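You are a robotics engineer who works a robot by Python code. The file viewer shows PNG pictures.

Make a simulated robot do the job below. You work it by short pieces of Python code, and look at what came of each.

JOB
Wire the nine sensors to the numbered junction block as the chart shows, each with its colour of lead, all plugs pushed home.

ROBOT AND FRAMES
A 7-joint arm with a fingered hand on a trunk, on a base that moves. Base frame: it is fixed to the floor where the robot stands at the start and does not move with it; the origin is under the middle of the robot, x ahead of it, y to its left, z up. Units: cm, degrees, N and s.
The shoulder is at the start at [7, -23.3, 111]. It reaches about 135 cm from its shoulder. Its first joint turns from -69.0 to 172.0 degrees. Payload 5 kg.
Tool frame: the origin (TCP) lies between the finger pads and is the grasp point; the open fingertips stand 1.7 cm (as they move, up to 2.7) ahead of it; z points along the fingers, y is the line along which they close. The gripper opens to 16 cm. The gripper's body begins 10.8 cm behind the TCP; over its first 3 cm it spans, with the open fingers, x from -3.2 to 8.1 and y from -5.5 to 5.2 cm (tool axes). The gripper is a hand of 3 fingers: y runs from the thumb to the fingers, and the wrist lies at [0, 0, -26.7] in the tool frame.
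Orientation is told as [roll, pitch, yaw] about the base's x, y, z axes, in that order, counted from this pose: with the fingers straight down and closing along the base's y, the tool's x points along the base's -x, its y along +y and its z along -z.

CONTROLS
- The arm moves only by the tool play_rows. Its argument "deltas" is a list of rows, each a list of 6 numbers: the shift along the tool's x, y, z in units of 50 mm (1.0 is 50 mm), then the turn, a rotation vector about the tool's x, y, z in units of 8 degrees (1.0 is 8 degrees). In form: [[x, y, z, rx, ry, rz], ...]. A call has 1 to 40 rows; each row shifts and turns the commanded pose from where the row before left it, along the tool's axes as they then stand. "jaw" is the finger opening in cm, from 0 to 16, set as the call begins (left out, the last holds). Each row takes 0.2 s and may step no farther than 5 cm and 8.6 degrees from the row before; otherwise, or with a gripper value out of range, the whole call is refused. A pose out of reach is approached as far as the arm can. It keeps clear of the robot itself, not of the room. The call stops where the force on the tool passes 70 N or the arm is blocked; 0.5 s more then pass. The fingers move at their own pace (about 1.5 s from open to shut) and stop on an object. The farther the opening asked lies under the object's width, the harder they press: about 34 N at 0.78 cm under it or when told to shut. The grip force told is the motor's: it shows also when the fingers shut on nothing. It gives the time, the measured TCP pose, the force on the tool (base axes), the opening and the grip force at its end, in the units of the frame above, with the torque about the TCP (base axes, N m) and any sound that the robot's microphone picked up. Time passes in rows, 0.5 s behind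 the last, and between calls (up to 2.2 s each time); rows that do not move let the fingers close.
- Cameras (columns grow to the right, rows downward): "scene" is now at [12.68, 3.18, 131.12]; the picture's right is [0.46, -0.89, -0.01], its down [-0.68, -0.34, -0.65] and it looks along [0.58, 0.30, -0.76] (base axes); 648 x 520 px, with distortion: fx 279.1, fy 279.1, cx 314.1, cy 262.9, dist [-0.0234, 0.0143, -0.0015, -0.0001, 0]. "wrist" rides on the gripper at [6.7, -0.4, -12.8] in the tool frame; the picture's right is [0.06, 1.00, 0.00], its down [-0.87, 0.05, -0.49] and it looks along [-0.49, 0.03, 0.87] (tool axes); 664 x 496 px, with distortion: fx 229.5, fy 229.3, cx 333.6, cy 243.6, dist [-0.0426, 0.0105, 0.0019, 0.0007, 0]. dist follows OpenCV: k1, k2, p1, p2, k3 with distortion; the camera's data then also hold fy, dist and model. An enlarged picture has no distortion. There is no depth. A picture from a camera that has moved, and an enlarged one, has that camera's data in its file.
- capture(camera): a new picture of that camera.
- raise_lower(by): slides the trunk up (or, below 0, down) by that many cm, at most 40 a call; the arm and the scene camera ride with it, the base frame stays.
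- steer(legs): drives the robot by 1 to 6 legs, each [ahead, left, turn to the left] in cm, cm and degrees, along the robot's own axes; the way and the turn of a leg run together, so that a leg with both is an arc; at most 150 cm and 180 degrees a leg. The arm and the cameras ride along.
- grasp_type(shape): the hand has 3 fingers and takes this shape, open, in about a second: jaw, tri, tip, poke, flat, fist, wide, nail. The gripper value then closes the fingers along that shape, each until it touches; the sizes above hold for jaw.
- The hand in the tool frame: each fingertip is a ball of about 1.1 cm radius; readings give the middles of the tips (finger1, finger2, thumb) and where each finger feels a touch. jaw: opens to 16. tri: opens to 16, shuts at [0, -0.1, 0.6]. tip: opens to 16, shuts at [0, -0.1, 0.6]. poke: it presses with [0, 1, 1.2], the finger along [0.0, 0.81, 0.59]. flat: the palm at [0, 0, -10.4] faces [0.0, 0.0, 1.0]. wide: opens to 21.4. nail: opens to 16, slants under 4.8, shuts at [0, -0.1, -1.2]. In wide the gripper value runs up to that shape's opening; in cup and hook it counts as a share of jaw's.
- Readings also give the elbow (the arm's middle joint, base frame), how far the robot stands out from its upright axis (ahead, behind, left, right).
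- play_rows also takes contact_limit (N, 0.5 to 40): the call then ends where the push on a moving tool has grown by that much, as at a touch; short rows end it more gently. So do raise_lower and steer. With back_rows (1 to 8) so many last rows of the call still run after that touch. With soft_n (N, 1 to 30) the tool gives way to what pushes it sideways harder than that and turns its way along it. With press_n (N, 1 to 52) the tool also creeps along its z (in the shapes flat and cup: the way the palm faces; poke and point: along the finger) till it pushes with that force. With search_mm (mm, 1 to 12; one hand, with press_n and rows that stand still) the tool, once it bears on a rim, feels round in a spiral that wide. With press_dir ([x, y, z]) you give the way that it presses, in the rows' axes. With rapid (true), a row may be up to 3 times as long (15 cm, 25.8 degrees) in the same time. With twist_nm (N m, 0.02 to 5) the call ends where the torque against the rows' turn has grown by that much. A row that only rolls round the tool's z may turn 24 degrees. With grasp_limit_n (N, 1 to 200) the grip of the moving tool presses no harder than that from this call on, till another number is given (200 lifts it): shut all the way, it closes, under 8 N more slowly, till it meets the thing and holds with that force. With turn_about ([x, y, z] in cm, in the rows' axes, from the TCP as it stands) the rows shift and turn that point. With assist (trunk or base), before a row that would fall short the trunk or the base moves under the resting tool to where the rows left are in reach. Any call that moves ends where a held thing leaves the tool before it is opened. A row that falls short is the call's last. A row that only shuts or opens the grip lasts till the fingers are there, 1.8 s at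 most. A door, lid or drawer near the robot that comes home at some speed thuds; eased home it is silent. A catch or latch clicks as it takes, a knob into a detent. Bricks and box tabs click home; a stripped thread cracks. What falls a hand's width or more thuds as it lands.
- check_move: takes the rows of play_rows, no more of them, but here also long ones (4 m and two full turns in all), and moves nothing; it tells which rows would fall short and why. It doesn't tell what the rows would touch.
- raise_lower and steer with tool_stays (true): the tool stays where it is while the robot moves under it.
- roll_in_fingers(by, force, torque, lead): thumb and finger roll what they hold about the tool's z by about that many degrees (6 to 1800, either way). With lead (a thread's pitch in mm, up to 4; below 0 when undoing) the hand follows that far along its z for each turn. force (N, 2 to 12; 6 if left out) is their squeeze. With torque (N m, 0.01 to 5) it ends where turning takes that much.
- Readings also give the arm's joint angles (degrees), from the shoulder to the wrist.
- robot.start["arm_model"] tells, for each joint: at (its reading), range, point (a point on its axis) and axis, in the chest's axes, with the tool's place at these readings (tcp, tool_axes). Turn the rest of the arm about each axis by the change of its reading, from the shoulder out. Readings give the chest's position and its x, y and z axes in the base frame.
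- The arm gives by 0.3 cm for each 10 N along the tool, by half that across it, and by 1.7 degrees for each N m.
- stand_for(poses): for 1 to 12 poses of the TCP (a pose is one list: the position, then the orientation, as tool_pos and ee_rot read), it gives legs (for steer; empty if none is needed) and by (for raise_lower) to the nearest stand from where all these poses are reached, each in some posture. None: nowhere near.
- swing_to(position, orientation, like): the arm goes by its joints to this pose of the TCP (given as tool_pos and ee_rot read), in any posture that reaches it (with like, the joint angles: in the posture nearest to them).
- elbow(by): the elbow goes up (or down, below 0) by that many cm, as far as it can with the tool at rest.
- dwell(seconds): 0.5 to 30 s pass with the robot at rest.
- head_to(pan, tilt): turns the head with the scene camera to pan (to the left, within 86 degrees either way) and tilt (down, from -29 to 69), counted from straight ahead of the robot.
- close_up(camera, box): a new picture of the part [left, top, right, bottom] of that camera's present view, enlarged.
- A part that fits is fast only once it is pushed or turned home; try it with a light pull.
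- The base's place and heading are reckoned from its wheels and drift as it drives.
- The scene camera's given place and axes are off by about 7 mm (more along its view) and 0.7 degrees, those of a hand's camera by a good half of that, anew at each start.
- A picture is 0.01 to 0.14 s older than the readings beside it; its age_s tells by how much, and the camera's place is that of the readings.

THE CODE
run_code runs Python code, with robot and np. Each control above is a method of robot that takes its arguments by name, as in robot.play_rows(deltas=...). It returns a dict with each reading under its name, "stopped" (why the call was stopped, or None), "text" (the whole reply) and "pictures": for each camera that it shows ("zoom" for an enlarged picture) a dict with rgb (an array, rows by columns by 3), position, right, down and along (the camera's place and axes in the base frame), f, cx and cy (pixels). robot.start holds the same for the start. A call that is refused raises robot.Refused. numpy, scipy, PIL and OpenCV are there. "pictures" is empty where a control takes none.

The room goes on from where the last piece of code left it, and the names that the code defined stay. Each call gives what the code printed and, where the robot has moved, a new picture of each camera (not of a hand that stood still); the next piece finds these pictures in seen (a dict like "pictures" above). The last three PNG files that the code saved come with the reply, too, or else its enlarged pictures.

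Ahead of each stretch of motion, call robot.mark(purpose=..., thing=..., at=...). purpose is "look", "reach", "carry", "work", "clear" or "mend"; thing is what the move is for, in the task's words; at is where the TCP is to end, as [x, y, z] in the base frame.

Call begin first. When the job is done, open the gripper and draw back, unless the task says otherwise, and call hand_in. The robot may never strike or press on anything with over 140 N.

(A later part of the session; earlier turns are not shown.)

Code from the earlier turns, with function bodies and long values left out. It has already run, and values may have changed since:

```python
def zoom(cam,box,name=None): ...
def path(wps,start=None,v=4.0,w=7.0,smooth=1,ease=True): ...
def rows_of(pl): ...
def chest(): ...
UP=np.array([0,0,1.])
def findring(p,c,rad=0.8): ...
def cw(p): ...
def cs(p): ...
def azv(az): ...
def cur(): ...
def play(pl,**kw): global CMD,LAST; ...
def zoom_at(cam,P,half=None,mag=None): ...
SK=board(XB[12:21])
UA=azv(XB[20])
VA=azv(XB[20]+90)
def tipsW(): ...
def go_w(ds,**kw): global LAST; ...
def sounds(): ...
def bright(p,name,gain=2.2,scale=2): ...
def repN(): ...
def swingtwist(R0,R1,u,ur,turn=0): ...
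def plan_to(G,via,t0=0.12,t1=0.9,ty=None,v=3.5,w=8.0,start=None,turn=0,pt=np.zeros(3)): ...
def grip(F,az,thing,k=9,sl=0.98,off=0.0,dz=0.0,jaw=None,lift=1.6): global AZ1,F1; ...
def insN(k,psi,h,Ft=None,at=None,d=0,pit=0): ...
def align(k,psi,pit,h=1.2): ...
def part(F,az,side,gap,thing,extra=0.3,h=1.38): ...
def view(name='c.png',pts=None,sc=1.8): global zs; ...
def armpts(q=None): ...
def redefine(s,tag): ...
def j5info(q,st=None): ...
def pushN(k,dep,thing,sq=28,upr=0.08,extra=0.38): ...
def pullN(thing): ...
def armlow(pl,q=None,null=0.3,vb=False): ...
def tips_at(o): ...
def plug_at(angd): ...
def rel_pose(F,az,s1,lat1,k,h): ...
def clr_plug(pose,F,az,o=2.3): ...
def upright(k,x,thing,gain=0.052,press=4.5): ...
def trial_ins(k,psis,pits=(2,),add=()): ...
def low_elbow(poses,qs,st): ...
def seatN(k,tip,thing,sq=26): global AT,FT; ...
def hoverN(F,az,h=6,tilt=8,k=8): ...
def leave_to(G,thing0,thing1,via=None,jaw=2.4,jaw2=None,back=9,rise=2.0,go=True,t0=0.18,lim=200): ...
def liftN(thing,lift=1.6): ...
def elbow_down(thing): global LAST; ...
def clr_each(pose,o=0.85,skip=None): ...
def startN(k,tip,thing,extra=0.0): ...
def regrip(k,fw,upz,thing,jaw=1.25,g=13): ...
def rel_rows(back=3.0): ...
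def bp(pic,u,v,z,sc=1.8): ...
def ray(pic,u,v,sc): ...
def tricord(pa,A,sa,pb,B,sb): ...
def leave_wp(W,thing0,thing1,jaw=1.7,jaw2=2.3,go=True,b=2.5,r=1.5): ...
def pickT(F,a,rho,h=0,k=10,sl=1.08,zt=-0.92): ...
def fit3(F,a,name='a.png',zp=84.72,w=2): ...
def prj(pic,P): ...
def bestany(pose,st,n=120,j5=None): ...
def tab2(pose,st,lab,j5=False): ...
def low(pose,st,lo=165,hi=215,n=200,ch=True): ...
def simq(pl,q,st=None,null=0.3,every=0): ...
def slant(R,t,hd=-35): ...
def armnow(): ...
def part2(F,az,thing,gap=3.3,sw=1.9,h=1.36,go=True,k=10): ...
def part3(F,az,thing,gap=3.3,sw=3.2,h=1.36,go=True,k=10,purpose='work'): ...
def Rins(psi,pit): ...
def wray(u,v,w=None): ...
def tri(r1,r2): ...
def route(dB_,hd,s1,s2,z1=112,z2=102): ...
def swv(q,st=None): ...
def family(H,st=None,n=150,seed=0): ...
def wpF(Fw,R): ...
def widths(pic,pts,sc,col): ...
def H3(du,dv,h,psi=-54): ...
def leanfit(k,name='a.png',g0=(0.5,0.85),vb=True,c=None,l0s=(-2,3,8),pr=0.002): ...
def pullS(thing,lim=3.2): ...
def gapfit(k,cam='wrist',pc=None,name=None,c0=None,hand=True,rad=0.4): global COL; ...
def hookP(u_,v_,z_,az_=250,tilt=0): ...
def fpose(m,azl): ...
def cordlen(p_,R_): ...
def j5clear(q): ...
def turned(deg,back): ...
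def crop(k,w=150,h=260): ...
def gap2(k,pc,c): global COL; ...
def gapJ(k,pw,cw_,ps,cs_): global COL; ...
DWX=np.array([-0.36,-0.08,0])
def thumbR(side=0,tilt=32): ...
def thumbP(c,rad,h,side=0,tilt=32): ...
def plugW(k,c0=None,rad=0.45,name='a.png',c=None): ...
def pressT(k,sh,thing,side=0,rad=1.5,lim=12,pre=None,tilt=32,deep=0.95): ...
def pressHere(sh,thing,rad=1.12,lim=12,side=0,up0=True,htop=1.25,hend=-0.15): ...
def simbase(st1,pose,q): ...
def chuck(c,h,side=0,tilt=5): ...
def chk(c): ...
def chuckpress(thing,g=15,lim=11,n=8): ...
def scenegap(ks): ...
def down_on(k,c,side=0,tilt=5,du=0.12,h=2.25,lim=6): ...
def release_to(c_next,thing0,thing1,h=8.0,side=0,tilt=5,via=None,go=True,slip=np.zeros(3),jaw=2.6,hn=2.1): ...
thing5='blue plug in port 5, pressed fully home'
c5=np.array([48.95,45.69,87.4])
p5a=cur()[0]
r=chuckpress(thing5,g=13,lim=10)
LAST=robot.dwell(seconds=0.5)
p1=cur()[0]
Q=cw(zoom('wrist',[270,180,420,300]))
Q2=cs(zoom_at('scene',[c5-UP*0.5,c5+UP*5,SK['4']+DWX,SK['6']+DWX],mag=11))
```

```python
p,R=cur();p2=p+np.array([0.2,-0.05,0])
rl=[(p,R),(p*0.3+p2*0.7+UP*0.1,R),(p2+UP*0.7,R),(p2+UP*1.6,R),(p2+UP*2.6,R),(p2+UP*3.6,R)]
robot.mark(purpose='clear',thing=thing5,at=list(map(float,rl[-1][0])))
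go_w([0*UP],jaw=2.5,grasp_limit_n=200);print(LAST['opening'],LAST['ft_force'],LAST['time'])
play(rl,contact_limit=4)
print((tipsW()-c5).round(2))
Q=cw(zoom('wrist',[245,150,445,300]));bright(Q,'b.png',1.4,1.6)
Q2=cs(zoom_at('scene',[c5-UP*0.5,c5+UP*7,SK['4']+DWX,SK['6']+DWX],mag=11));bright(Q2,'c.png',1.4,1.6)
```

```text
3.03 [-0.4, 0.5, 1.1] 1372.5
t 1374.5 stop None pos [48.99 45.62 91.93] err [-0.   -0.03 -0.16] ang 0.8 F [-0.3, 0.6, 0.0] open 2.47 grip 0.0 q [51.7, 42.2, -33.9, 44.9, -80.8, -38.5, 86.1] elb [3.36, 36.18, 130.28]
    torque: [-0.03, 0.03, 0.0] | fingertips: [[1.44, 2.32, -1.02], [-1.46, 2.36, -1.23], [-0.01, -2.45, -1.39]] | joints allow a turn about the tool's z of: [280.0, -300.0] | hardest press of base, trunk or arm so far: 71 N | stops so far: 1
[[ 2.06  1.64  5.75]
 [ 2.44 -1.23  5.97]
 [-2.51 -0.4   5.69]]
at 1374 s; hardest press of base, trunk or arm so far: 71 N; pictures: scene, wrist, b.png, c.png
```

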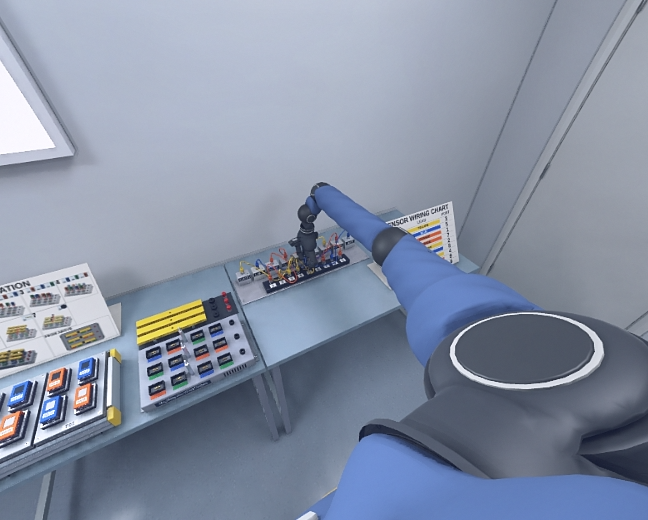

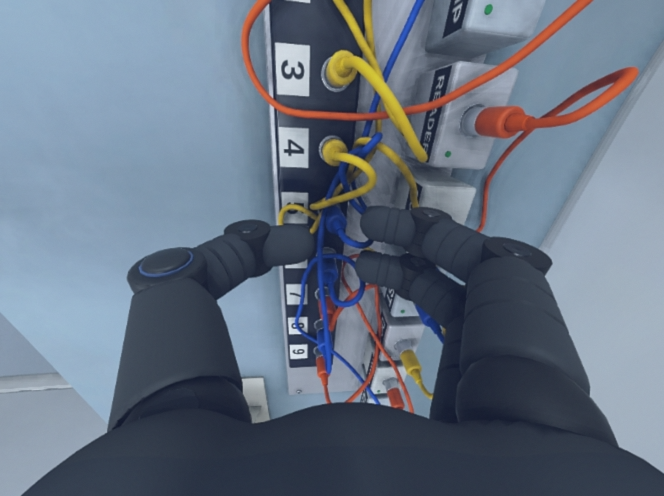

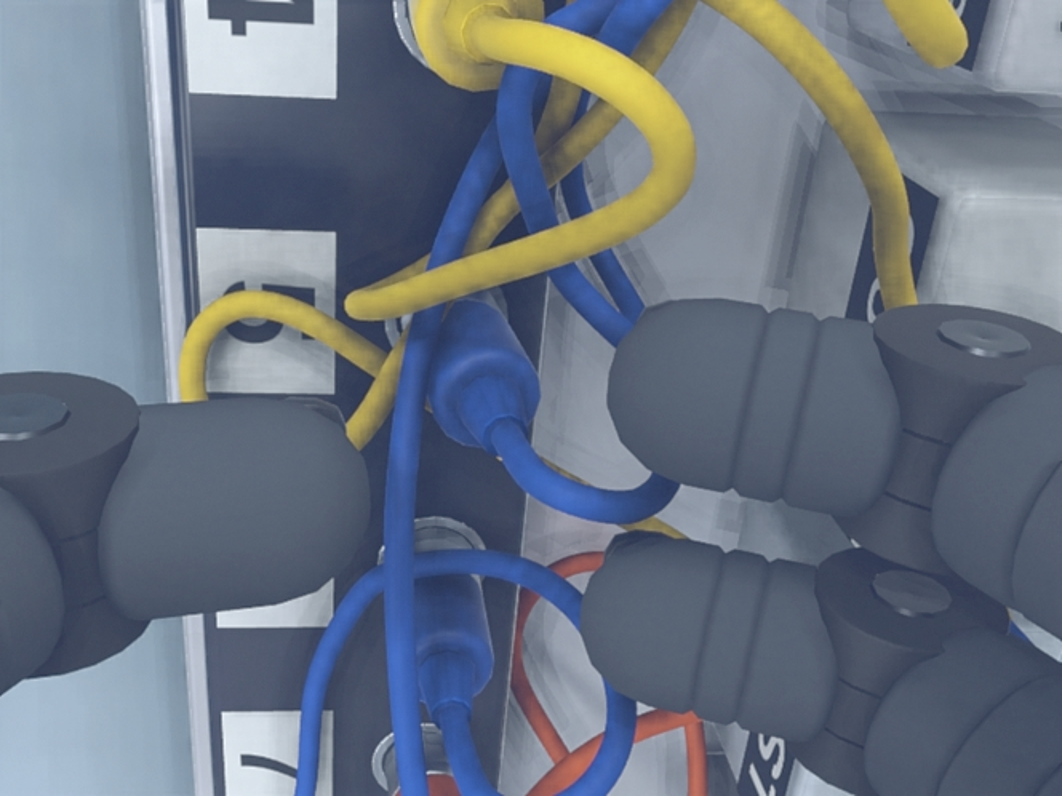

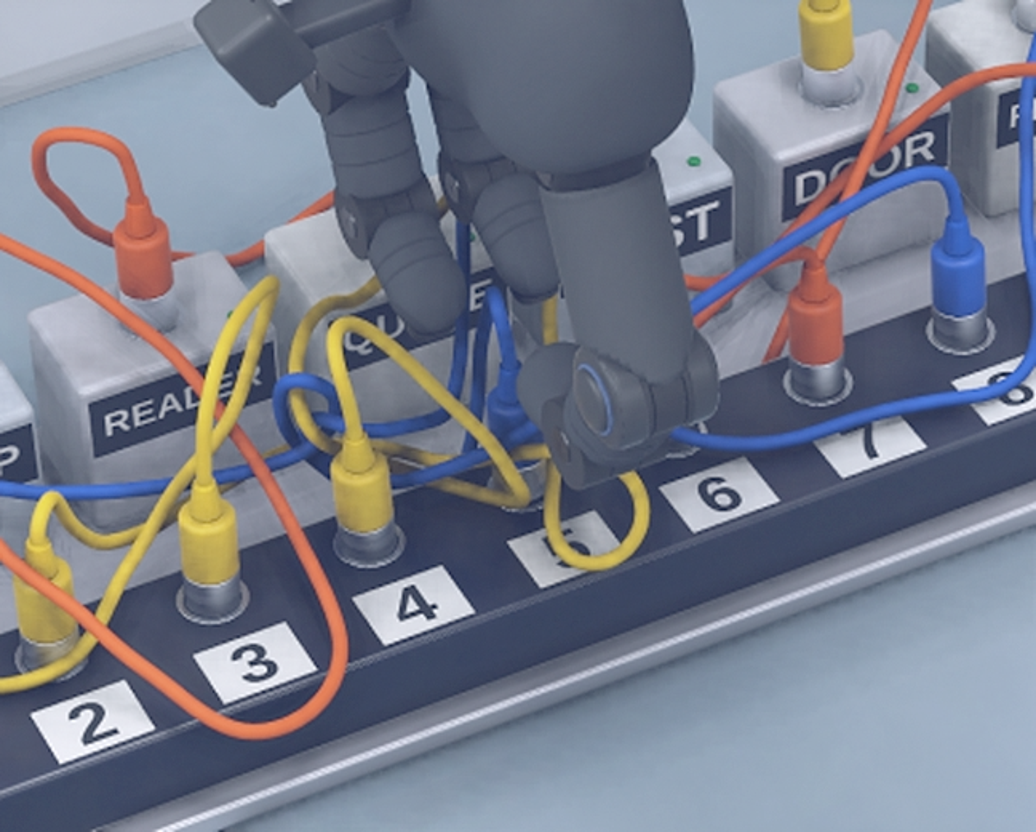

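```python
p,R=cur()
for tilt in (5,10,15):
    H=chuck(c5,13.3,0,tilt)
    pl=path([(p+UP*3,R),H],v=2.5,w=4)
    simq(pl,LAST['joint angles']);print(tilt,robot.check_move(deltas=rows_of(pl))['text'][:300])
```

```text
margin 1(j5) chart 28.7 err 0.0 q [ 62.  49. -55.  52. -83. -23.  98.] sw 108
5 every row is in reach
fingertips at the last pose, as now bent (base frame): [[50.8, 47.5, 100.6], [51.2, 44.5, 100.7], [46.2, 45.4, 100.4]]
margin 2(j5) chart 28.7 err 0.0 q [ 56.  51. -48.  59. -80. -27.  98.] sw 111
10 every row is in reach
fingertips at the last pose, as now bent (base frame): [[50.8, 47.5, 100.8], [51.1, 44.5, 100.8], [46.2, 45.4, 100.1]]
margin 3(j5) chart 28.7 err 0.0 q [ 53.  54. -47.  65. -74. -27.  99.] sw 109
15 every row is in reach
fingertips at the last pose, as now bent (base frame): [[50.8, 47.5, 100.9], [51.1, 44.5, 101.0], [46.3, 45.4, 99.9]]
at 1374 s; hardest press of base, trunk or arm so far: 71 N; pictures: scene, wrist
```

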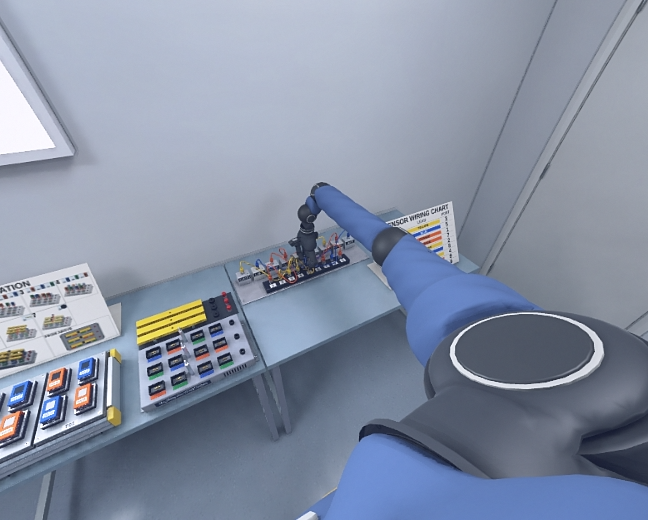

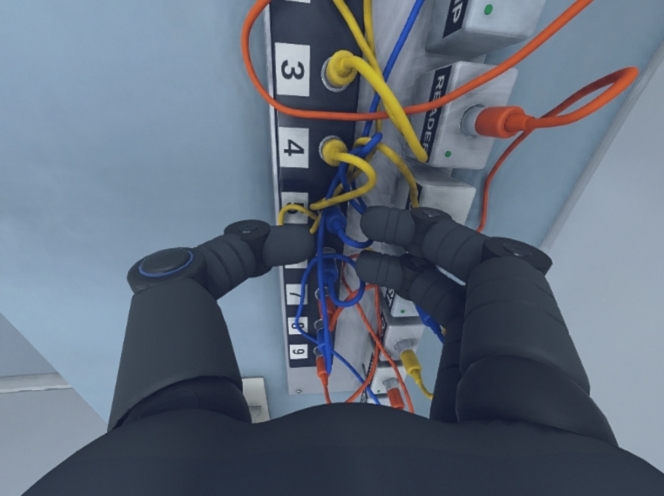

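```python
cp,ca=chest();print(cp,LAST['robot x, y, heading'])
b=np.array(LAST['robot x, y, heading']);
off=c5-SK['5']
for sh in (8.6,10.5):
  for tilt in (8,12):
    S=UA*sh
    cs_={k:SK[k]+off-S for k in ('READER','QUEUE','DOOR')}   # as seen from the present stand
    p,R=cur()
    H0=chuck(cs_['READER'],10.6,0,tilt)
    pl=path([(p+UP*5,R),H0],v=2.5,w=4);full=pl[:]
    for i,k in enumerate(('READER','QUEUE','DOOR')):
        w=[chuck(cs_[k],10.0,0,tilt),chuck(cs_[k],2.2,0,tilt),chuck(cs_[k],10.0,0,tilt)]
        full+=path(w,start=full[-1],v=4,w=4,smooth=0)[1:]
    print(sh,tilt,len(full),end=' ');simq(full,LAST['joint angles'])
    print(robot.check_move(deltas=rows_of(full[:41]))['text'].split('\n')[0][:200])
```

```text
[-55.99  77.25 154.39] [-57.31, 77.87, 19.4]
8.6 8 29 margin 1(j5) chart 16.7 err 0.0 q [ 77.  56. -95.  49. -65.   4.  97.] sw 77
every row is in reach
8.6 12 29 margin 2(j5) chart 16.2 err 0.0 q [ 72.  59. -85.  54. -64.  -2.  96.] sw 83
every row is in reach
10.5 8 30 margin 1(j5) chart 15.9 err 0.0 q [ 77.  59. -95.  54. -65.   3.  99.] sw 77
every row is in reach
10.5 12 30 margin 2(j5) chart 15.5 err 0.0 q [ 71.  62. -86.  58. -63.  -3.  98.] sw 82
every row is in reach
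at 1374 s; hardest press of base, trunk or arm so far: 71 N; pictures: scene, wrist
```

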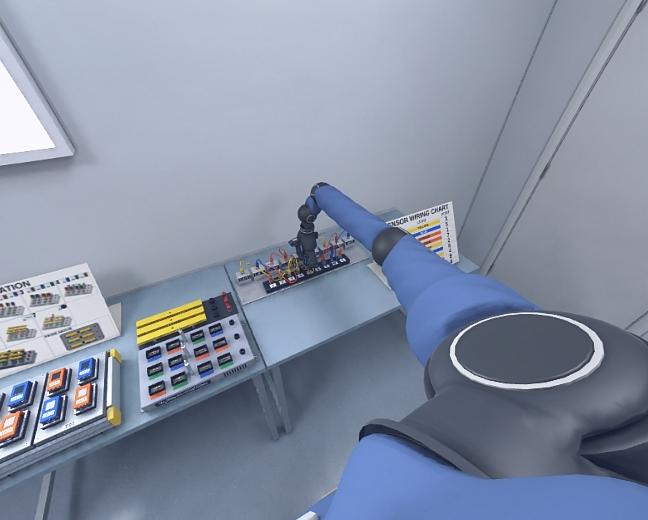

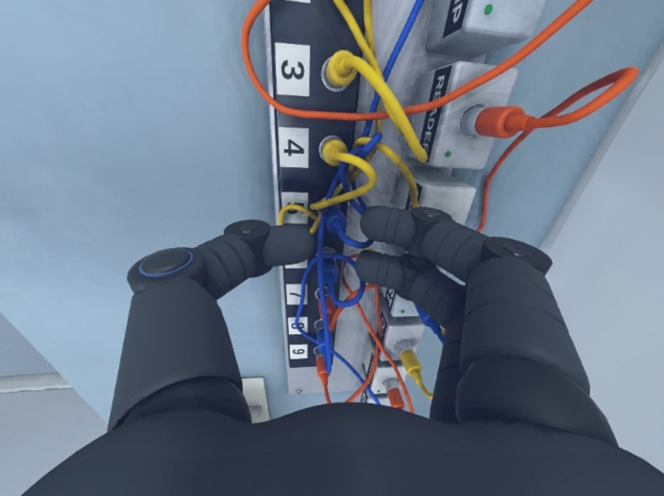

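```python
for tilt in (5,8,11,14):
    cs_={k:SK[k]+off for k in ('READER','QUEUE','DOOR')}
    p,R=cur()
    H0=chuck(cs_['READER'],10.3,0,tilt)
    pl=path([(p+UP*7,R),H0],v=3,w=4);full=pl[:]
    for i,k in enumerate(('READER','QUEUE','DOOR')):
        w=[chuck(cs_[k],10.0,0,tilt),chuck(cs_[k],1.8,0,tilt),chuck(cs_[k],10.0,0,tilt)]
        full+=path(w,start=full[-1],v=4,w=4,smooth=0)[1:]
    print(tilt,len(full),end=' ');simq(full,LAST['joint angles'],every=0)
    print(robot.check_move(deltas=rows_of(full[:41]))['text'].split('\n')[0][:300])
```

```text
5 30 margin 0(j3) chart 23.2 err 11.9 q [  81.   34. -147.   15.  -43.   52.  116.] sw 28
every row is in reach
8 30 margin 1(j5) chart 22.1 err 0.0 q [  82.   38. -135.   21.  -49.   40.  108.] sw 40
every row is in reach
11 30 margin 1(j5) chart 21.3 err 0.0 q [  82.   42. -121.   26.  -54.   27.  101.] sw 55
every row is in reach
14 30 margin 1(j5) chart 20.6 err 0.0 q [ 77.  46. -97.  28. -60.  11.  90.] sw 75
every row is in reach
at 1374 s; hardest press of base, trunk or arm so far: 71 N; pictures: scene, wrist
```

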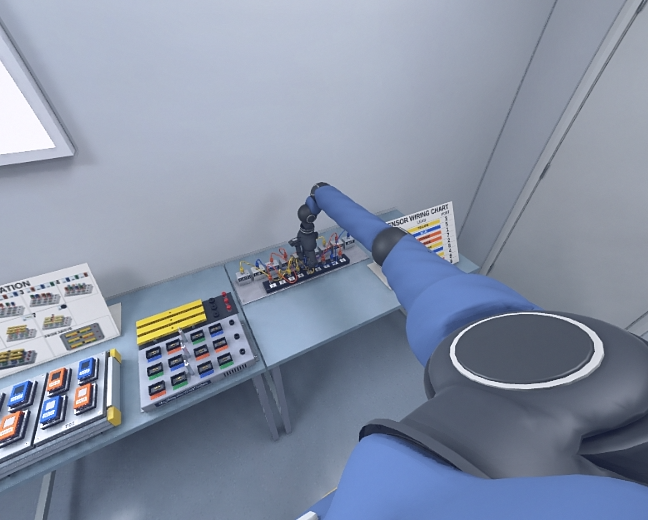

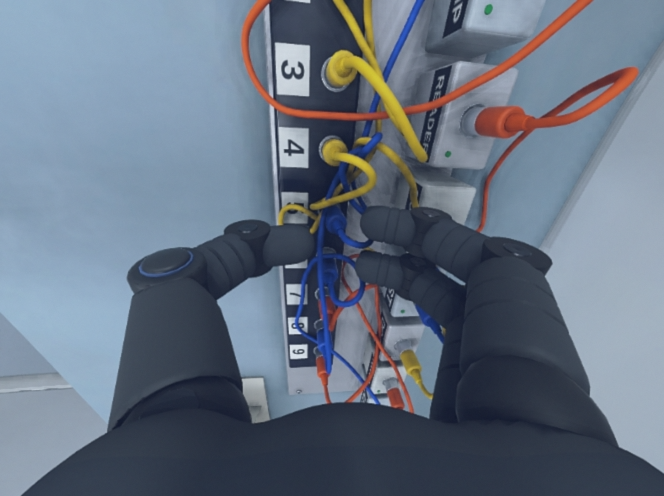

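```python
TL=8
S=UA*9.3
cR=SK['READER']+off
p,R=cur();H0=chuck(cR-S,11.0,0,TL)
pl=path([(p+UP*5.5,R),H0],v=2.5,w=4)
simq(pl,LAST['joint angles']);txt=robot.check_move(deltas=rows_of(pl))['text'].split('\n')[0];print(txt)
thingR='orange plug in sensor READER, pressed fully home'
robot.mark(purpose='reach',thing=thingR,at=list(map(float,H0[0]+S)))
play(pl,jaw=2.3,contact_limit=5)
if not LAST['stopped']:
    h=np.radians(LAST['robot x, y, heading'][2]);leg=[float(S[0]*np.cos(h)+S[1]*np.sin(h)),float(-S[0]*np.sin(h)+S[1]*np.cos(h)),0.0]
    LAST=robot.steer(legs=[leg]);print(leg,LAST['stopped'],LAST['tool_pos'],LAST['robot x, y, heading'],LAST['ft_force'],LAST['joint angles'])
    Q=cw(zoom('wrist',[215,110,475,305]));bright(Q,'b.png',1.3,1.6)
    Q2=cs(zoom_at('scene',[SK['CLAMP']+UP*10,SK['FEEDER']+UP*10,SK['3'],SK['7']],mag=9));bright(Q2,'c.png',1.3,1.6)
```

```text
margin 1(j5) chart 28.7 err 0.0 q [ 64.  50. -64.  64. -79. -20. 109.] sw 101
every row is in reach
t 1379.9 stop None pos [46.98 52.42 99.7 ] err [ 0.03 -0.06 -0.03] ang 0.4 F [0.3, 1.3, -0.2] open 2.35 grip 0.1 q [60.1, 49.1, -56.1, 63.4, -82.3, -24.4, 108.0] elb [4.22, 31.93, 136.46]
    torque: [-0.05, 0.01, 0.0] | fingertips: [[1.57, 2.21, -1.11], [-1.57, 2.12, -1.19], [0.09, -2.4, -1.33]] | joints allow a turn about the tool's z of: [60.0, -290.0] | hardest press of base, trunk or arm so far: 71 N | stops so far: 1
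[9.085423842899539, -1.9862209330466174, 0.0] None [55.95, 53.91, 99.96] [-47.81, 78.88, 19.9] [0.0, -0.2, 0.3] [59.9, 49.3, -55.9, 64.0, -82.4, -24.5, 108.8]
at 1381 s; hardest press of base, trunk or arm so far: 71 N; pictures: scene, wrist, b.png, c.png
```

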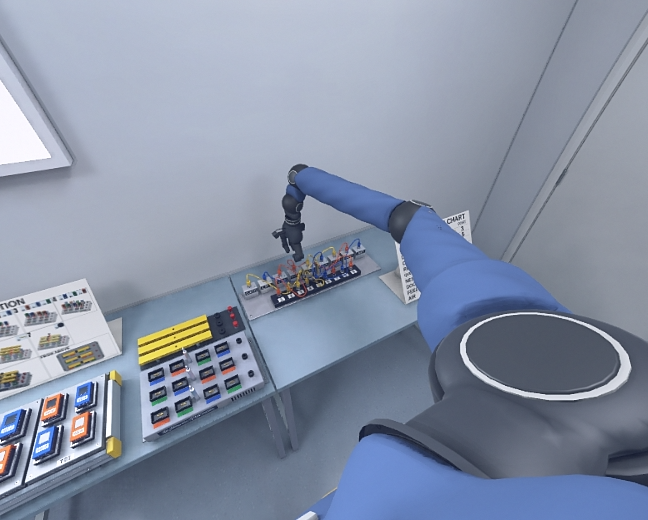

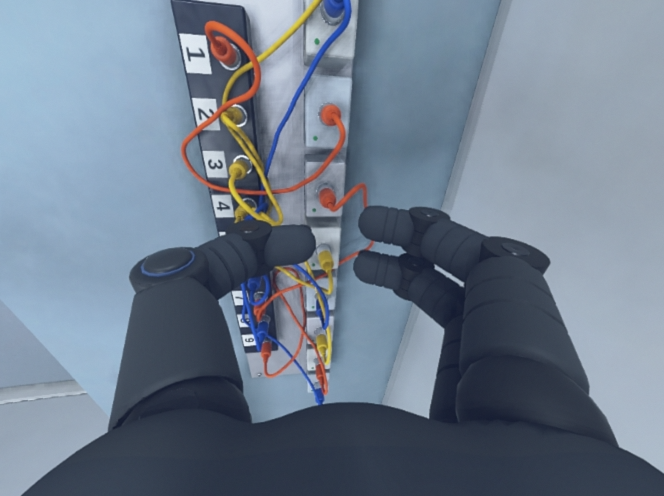

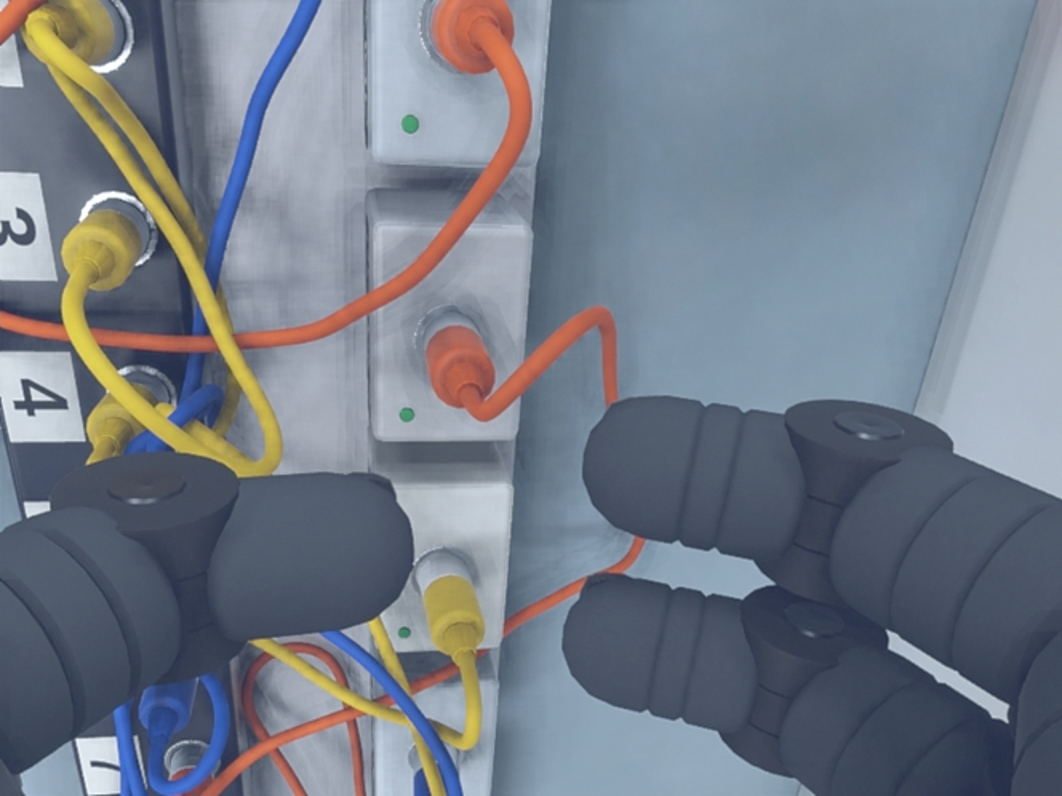

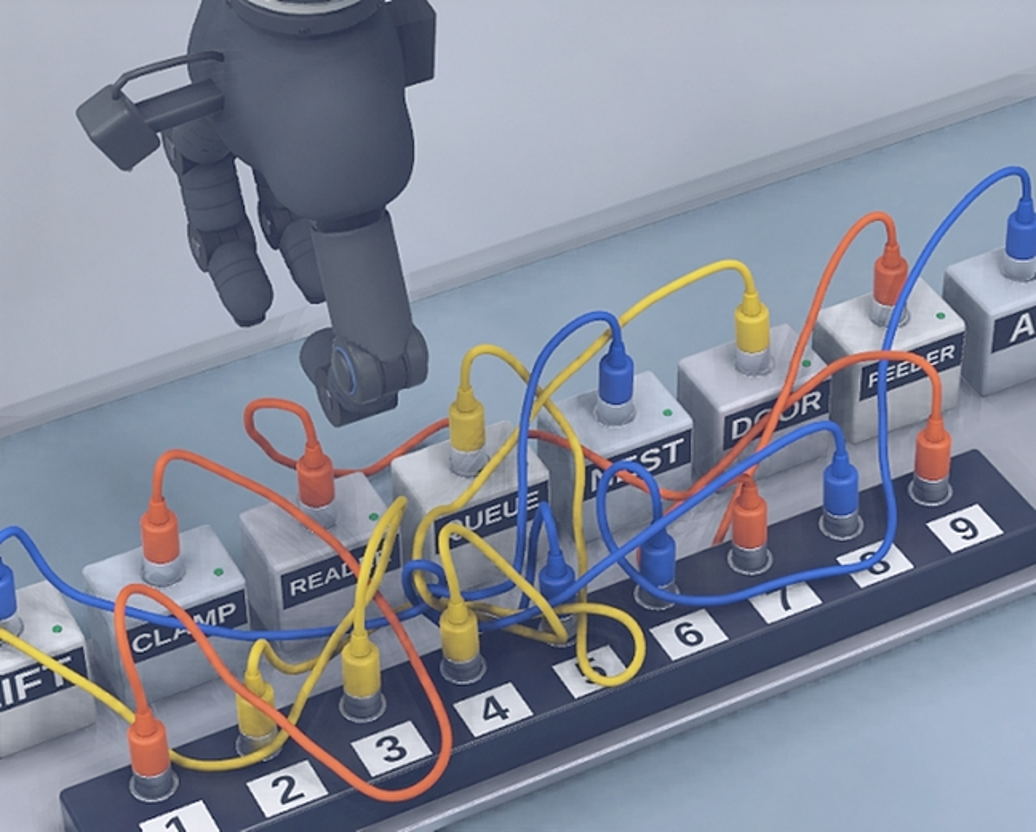

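```python
CW={}
for k in ('CLAMP','READER','QUEUE'):
    c_,x_,sh_,I_=plugW(k,SK[k]+off,rad=0.9,name='a.png' if k=='READER' else ('b.png' if k=='QUEUE' else None));CW[k]=c_
for k in ('3','2'):
    c_,x_,sh_,I_=plugW(k,SK[k]+(CW['READER']-SK['READER']),rad=0.6,name='c.png' if k=='2' else None);CW[k]=c_
print((tipsW()-CW['READER']).round(2))
```

```text
CLAMP ring [-0.29  0.09 -0.  ] 884 score 0.57 lean -1.1 -1.8 gap -0.26 dv -0.00
READER ring [-0.34  0.13 -0.  ] 823 score 0.59 lean -0.2 0.7 gap 0.04 dv -0.05
QUEUE ring [-1.13  0.76 -0.  ] 1373 score 0.26 lean 9.1 -0.1 gap 1.29 dv 0.04
3 ring [-0.3  0.1 -0. ] 5217 score 0.56 lean 1.1 -1.6 gap 0.13 dv 0.01
2 ring [-0.3   0.09 -0.  ] 6273 score 0.40 lean -0.1 0.6 gap 0.18 dv -0.03
[[ 1.49  1.86 11.27]
 [ 1.76 -1.27 11.32]
 [-2.9  -0.15 10.86]]
at 1381 s; hardest press of base, trunk or arm so far: 71 N; pictures: a.png, b.png, c.png
```

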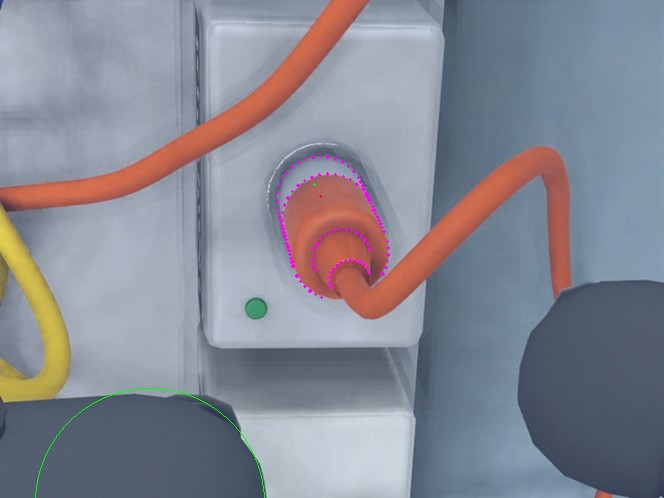

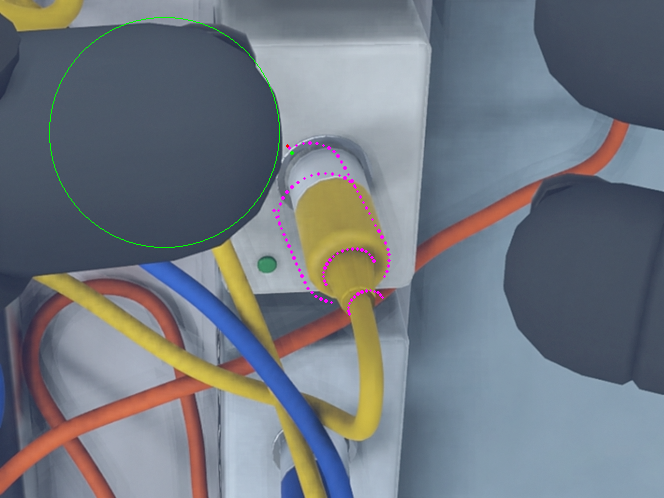

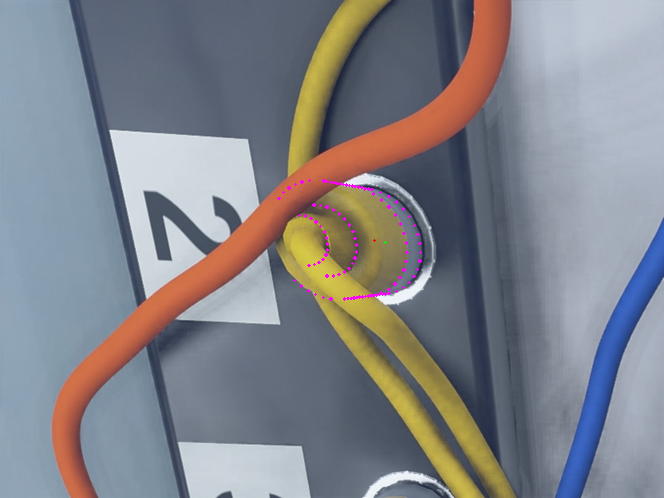

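```python
off2=np.array([-0.32,0.11,0]);cR=SK['READER']+off2
robot.mark(purpose='reach',thing=thingR,at=list(map(float,chuck(cR,2.25,0,TL)[0])))
d=azv(7);pl=path([chuck(cR+d*0.12,7.0,0,TL),chuck(cR+d*0.12,3.6,0,TL),chuck(cR+d*0.12,2.25,0,TL)],v=1.3,w=3)
simq(pl,LAST['joint angles'])
play(pl,contact_limit=5)
def look_at(k,c):
    T=tipsW()-c;print(np.c_[T@UA,T@VA,T[:,2]].round(2))
    pc=cw(zoom_at('wrist',[c-UP*0.8,c+UP*4.6],mag=6));c2,u,sc=findring(pc,c,0.3)[:3];print('ring',(c2-SK[k]).round(2),int(sc))
    Q=cw(zoom('wrist',[245,150,445,300]));bright(Q,'b.png',1.3,1.6)
    Q2=cs(zoom_at('scene',[c-UP*0.5,c+UP*7,c+VA*6,c-VA*6],mag=11));bright(Q2,'c.png',1.3,1.6)
look_at('READER',cR)
```

```text
margin 4(j5) chart 36.3 err 0.0 q [ 67.  49. -82.  59. -66. -11. 110.] sw 87
t 1385.3 stop None pos [56.59 53.73 90.71] err [ 0.33 -0.13 -0.27] ang 0.3 F [-0.1, 0.1, 1.9] open 2.3 grip 0.1 q [59.2, 47.4, -65.1, 57.9, -71.7, -20.2, 104.8] elb [13.59, 34.69, 135.04]
    torque: [0.0, 0.09, 0.01] | fingertips: [[1.57, 2.21, -1.11], [-1.57, 2.12, -1.19], [-0.06, -2.29, -1.29]] | joints allow a turn about the tool's z of: [80.0, -310.0] | hardest press of base, trunk or arm so far: 71 N | stops so far: 1
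[[ 2.33  1.39  2.1 ]
 [ 2.21 -1.75  2.17]
 [-2.17 -0.22  1.66]]
ring [-0.29  0.    0.  ] 1484
at 1385 s; hardest press of base, trunk or arm so far: 71 N; pictures: scene, wrist, b.png, c.png
```

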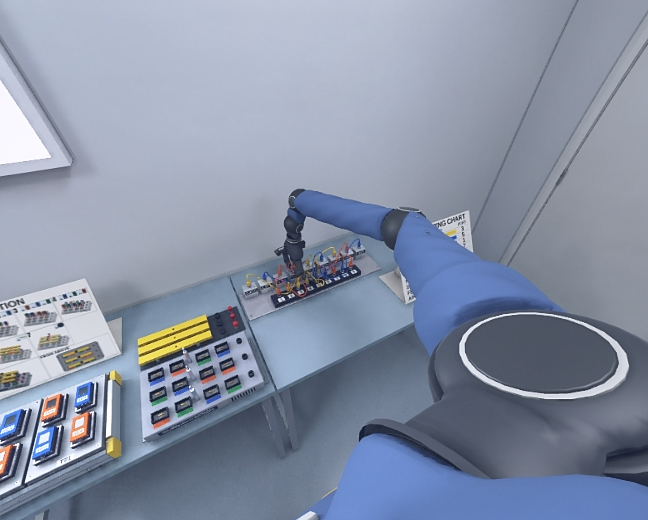

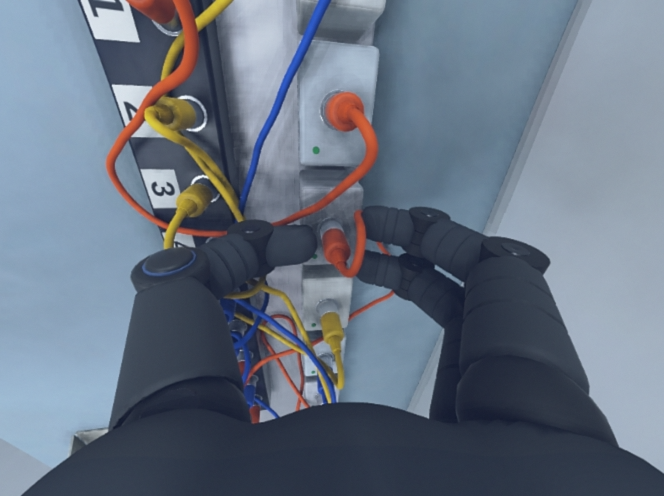

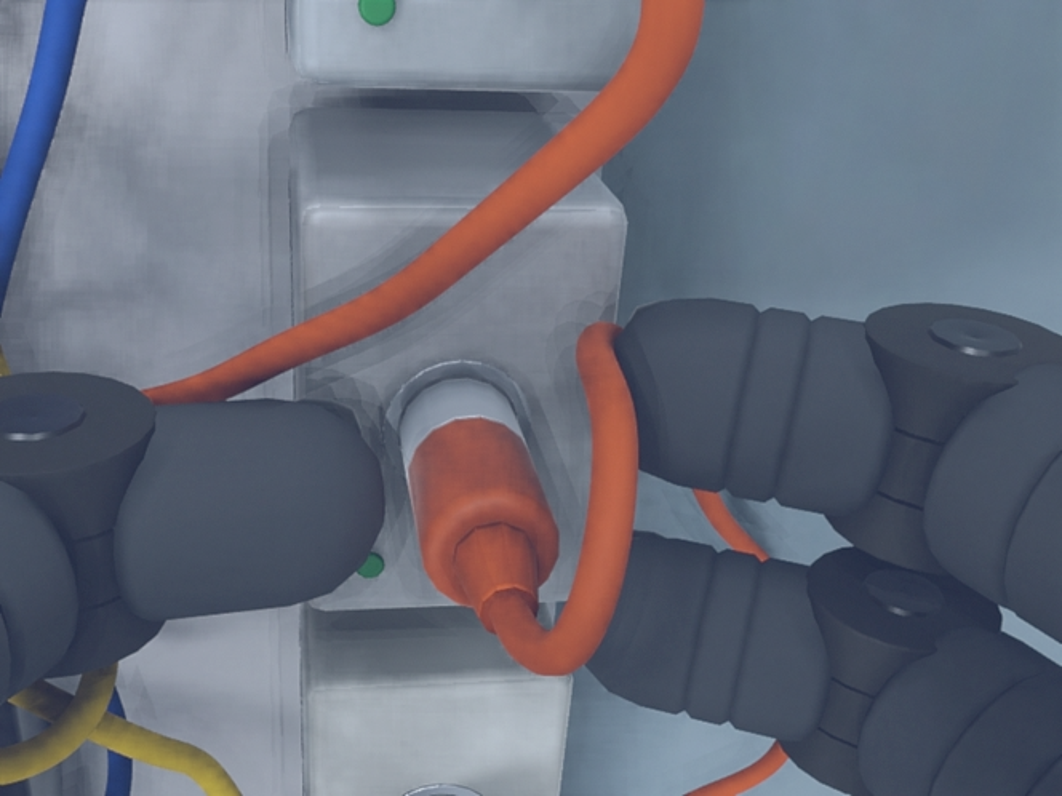

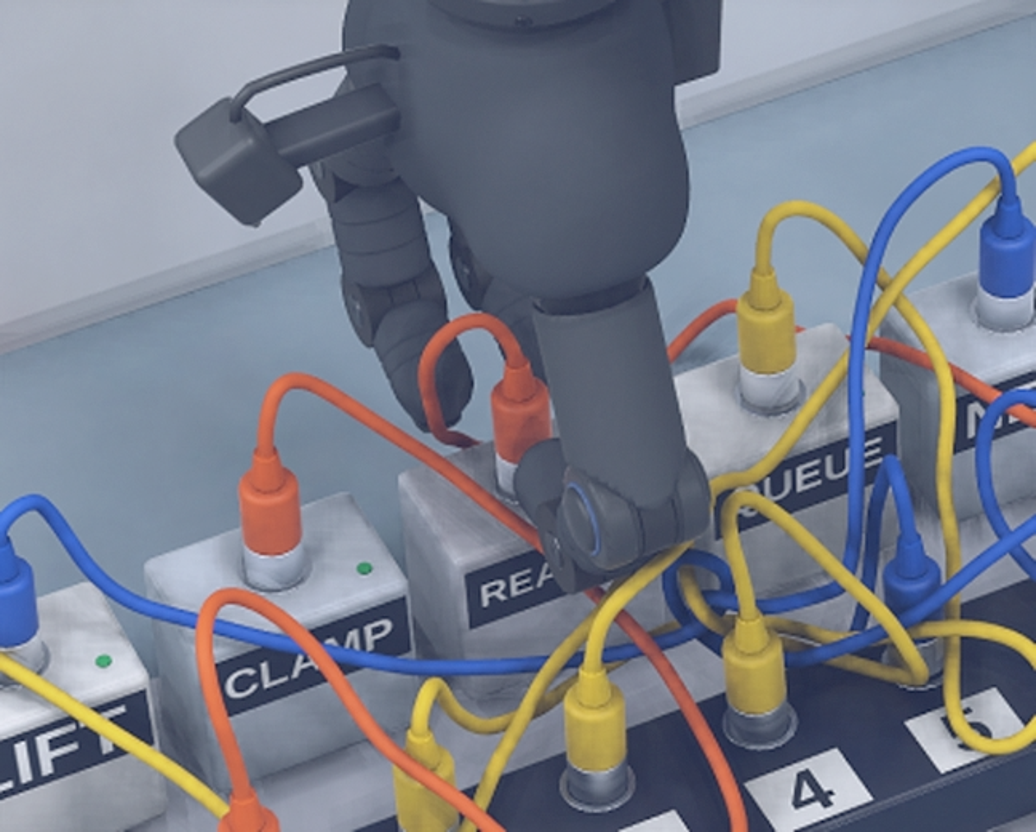

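```python
def chuckpress2(thing,c,corr,g=13,lim=10,n=8):
    global LAST
    p,R=cur();robot.mark(purpose='work',thing=thing,at=list(map(float,p+corr-UP*0.2)))
    go_w([corr]+[0*UP]*4,jaw=0,grasp_limit_n=g);T=tipsW()-c
    print('closed',LAST['opening'],LAST['grip_force'],LAST['ft_force'],LAST.get('touch'));print(np.c_[T@UA,T@VA,T[:,2]].round(2))
    if LAST['grip_force']<8: return False
    p1=cur()[0];go_w([-UP*0.1]*n+[0*UP],contact_limit=lim);T=tipsW()-c
    print('pressed',(cur()[0]-p1).round(2),LAST['stopped'],LAST['ft_force'],LAST['opening'],LAST.get('touch'),sounds()[:-1]);print(np.c_[T@UA,T@VA,T[:,2]].round(2));return True
cR=SK['READER']+np.array([-0.29,0.02,0])
r=chuckpress2(thingR,cR,-UA*0.32+VA*0.08+UP*0.3)
Q=cw(zoom('wrist',[265,165,425,285]));bright(Q,'b.png',1.3,1.6)
Q2=cs(zoom_at('scene',[cR-UP*0.5,cR+UP*7,cR+VA*6,cR-VA*6],mag=11));bright(Q2,'c.png',1.3,1.6)
```

```text
closed 0.1 8.7 [-1.0, -0.2, -0.3] [[0.67, 0.57, -1.22], [-0.61, 0.51, -1.3], [-0.01, -0.39, -1.15]]
[[ 0.63  1.55  2.34]
 [ 0.6  -1.43  2.37]
 [-1.57 -0.03  2.1 ]]
pressed [-0.13 -0.   -0.16] stopped in row 8: the force on the tool changed by as much as was asked; the commanded pose now lies on the row's line, as far along as the tool got [-2.6, -0.2, 0.8] 0.0 [[0.71, 0.52, -1.34], [-0.73, 0.56, -1.24], [-0.02, -0.41, -0.77]] ['hardest press of base, trunk or arm so far: 71 N', 'stops so far: 1']
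[[ 0.28  1.47  2.32]
 [ 0.27 -1.52  2.3 ]
 [-1.65  0.02  2.14]]
at 1389 s; hardest press of base, trunk or arm so far: 71 N; pictures: scene, wrist, b.png, c.png
```

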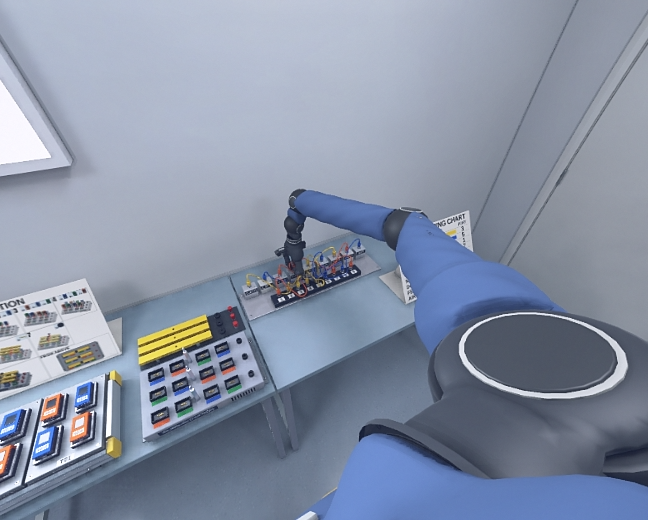

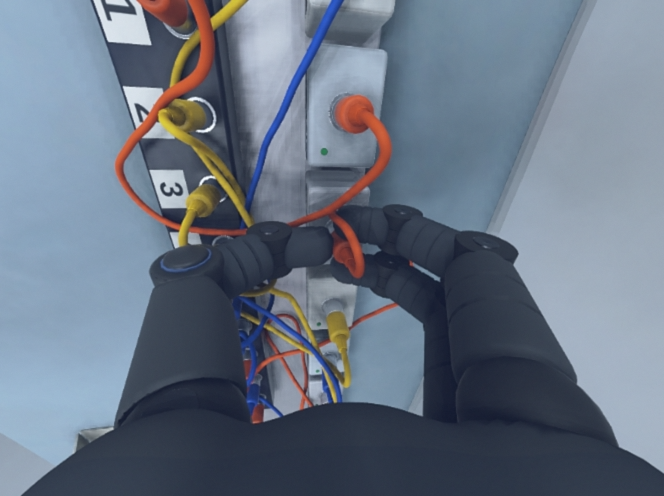

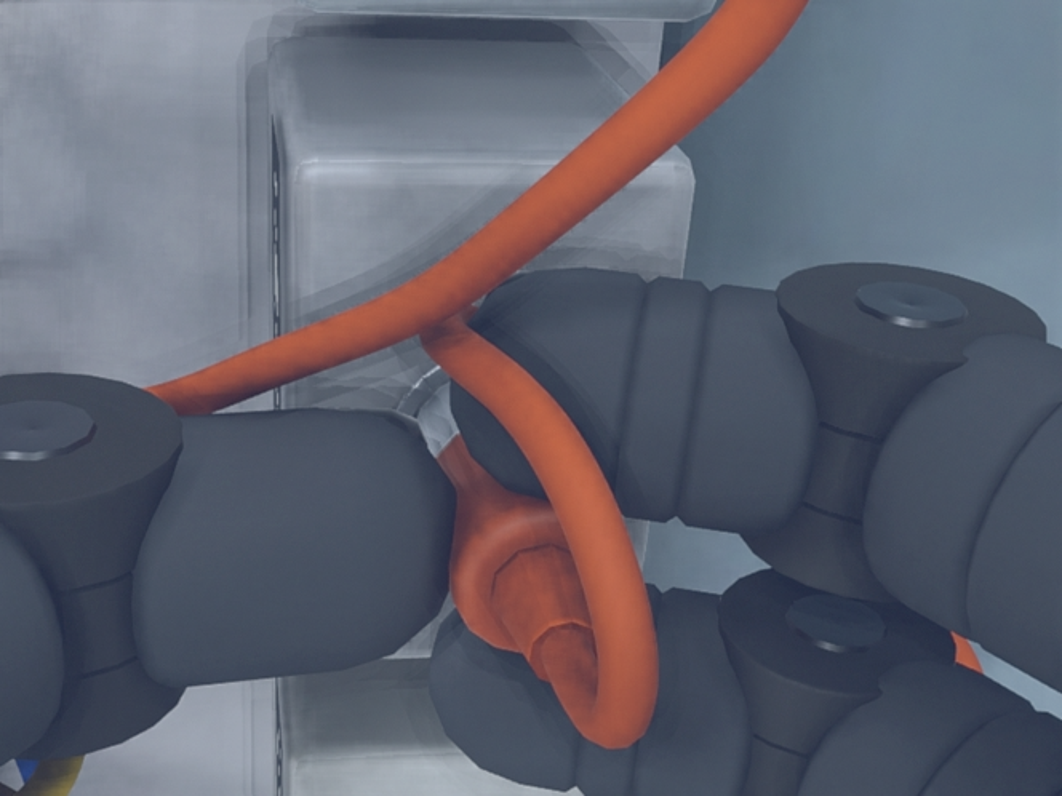

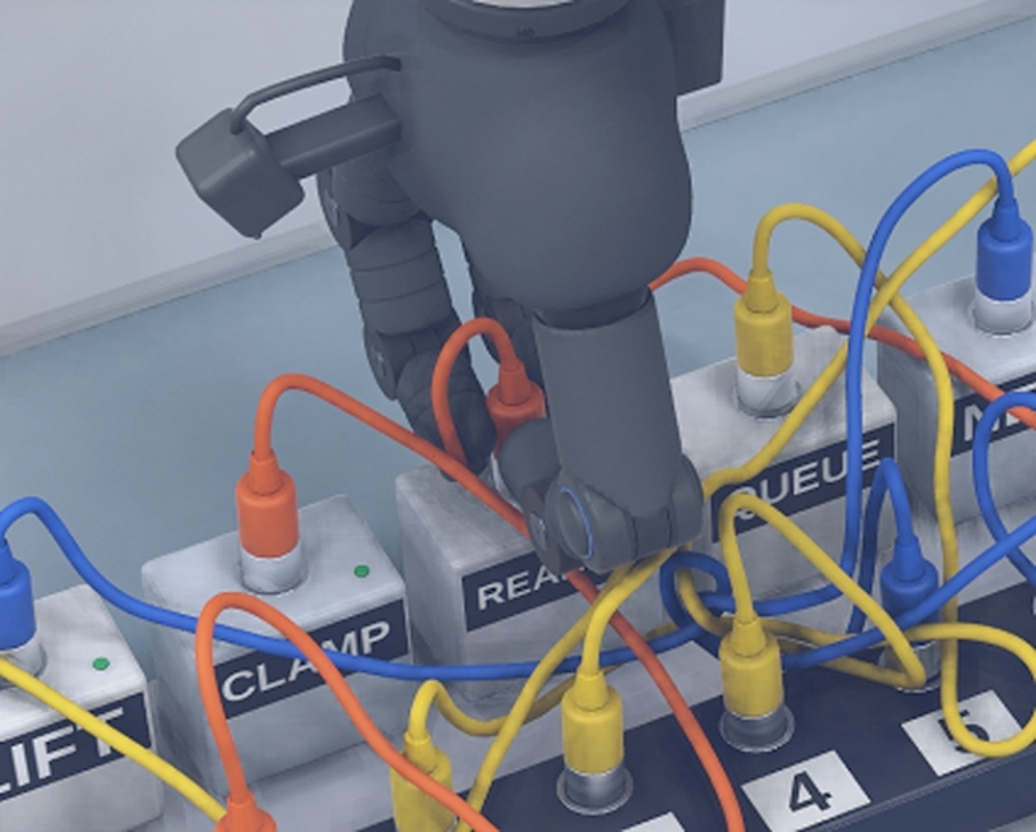

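```python
thingQ='yellow plug in sensor QUEUE, pressed fully home'
cQ=SK['QUEUE']+np.array([-0.29,0.05,0])
def release2(c_next,thing0,thing1,slip,h=9.8):
    p,R=cur();H=chuck(c_next,h,0,TL);p2=p+slip
    rl=[(p,R),(p+slip*0.7+UP*0.1,R),(p2+UP*0.7,R),(p2+UP*1.7,R),(p2+UP*2.9,R),(p2+UP*4.1,R),(p2+UP*5.3,R)]
    top=H[0][2];pl=path([(np.r_[p2[:2],top-0.2],R),(np.r_[(p[:2]*0.5+H[0][:2]*0.5),top+0.5],H[1]),H],start=rl[-1],v=2.0,w=4)
    full=rl+pl[1:]+path([chuck(c_next,2.0,0,TL)],start=pl[-1],v=2)[1:]
    simq(full,LAST['joint angles']);txt=robot.check_move(deltas=rows_of(full))['text'].split('\n')[0];print(txt)
    if 'every row' not in txt: return False
    robot.mark(purpose='clear',thing=thing0,at=list(map(float,rl[-1][0])))
    go_w([0*UP],jaw=2.6,grasp_limit_n=200);play(rl,contact_limit=4)
    if LAST['stopped']: return False
    Q=cw(zoom('wrist',[245,150,445,300]));bright(Q,'a.png',1.3,1.3)
    if abs(LAST['ft_force'][2])>2.5: return False
    robot.mark(purpose='reach',thing=thing1,at=list(map(float,H[0])))
    play(pl,jaw=2.3,contact_limit=4);return not LAST['stopped']
ok=release2(cQ,thingR,thingQ,UA*0.35);print(ok)
Q=cw(zoom('wrist',[215,110,475,305]));bright(Q,'b.png',1.3,1.6)
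Q2=cs(zoom_at('scene',[cQ-UP*0.5,cQ+UP*10,cQ+VA*9,cQ-VA*9],mag=11));bright(Q2,'c.png',1.3,1.6)
```

```text
margin 12(j5) chart 33.1 err 0.0 q [ 71.  52. -92.  57. -61.  -3. 108.] sw 78
every row is in reach
t 1393.1 stop None pos [56.68 53.83 95.99] err [ 0.21  0.02 -0.23] ang 0.3 F [-0.1, 0.0, 0.8] open 2.63 grip 0.2 q [61.3, 49.2, -63.4, 61.8, -76.4, -21.0, 107.8] elb [13.26, 33.43, 136.8]
    torque: [-0.02, 0.02, 0.01] | fingertips: [[1.58, 2.4, -1.15], [-1.58, 2.34, -1.2], [-0.03, -2.46, -1.34]] | joints allow a turn about the tool's z of: [70.0, -310.0] | hardest press of base, trunk or arm so far: 71 N | stops so far: 1
t 1396.9 stop None pos [57.08 46.75 98.39] err [ 0.05 -0.09 -0.13] ang 0.2 F [0.4, 0.9, 0.1] open 2.12 grip 0.1 q [64.2, 53.7, -67.5, 61.2, -75.6, -16.1, 104.2] elb [12.57, 30.13, 139.89]
    torque: [-0.02, 0.01, -0.03] | fingertips: [[1.55, 2.2, -1.17], [-1.49, 2.18, -1.2], [0.07, -2.27, -1.32]] | joints allow a turn about the tool's z of: [70.0, -300.0] | hardest press of base, trunk or arm so far: 71 N | stops so far: 1
True
at 1397 s; hardest press of base, trunk or arm so far: 71 N; pictures: scene, wrist, a.png, b.png, c.png
```

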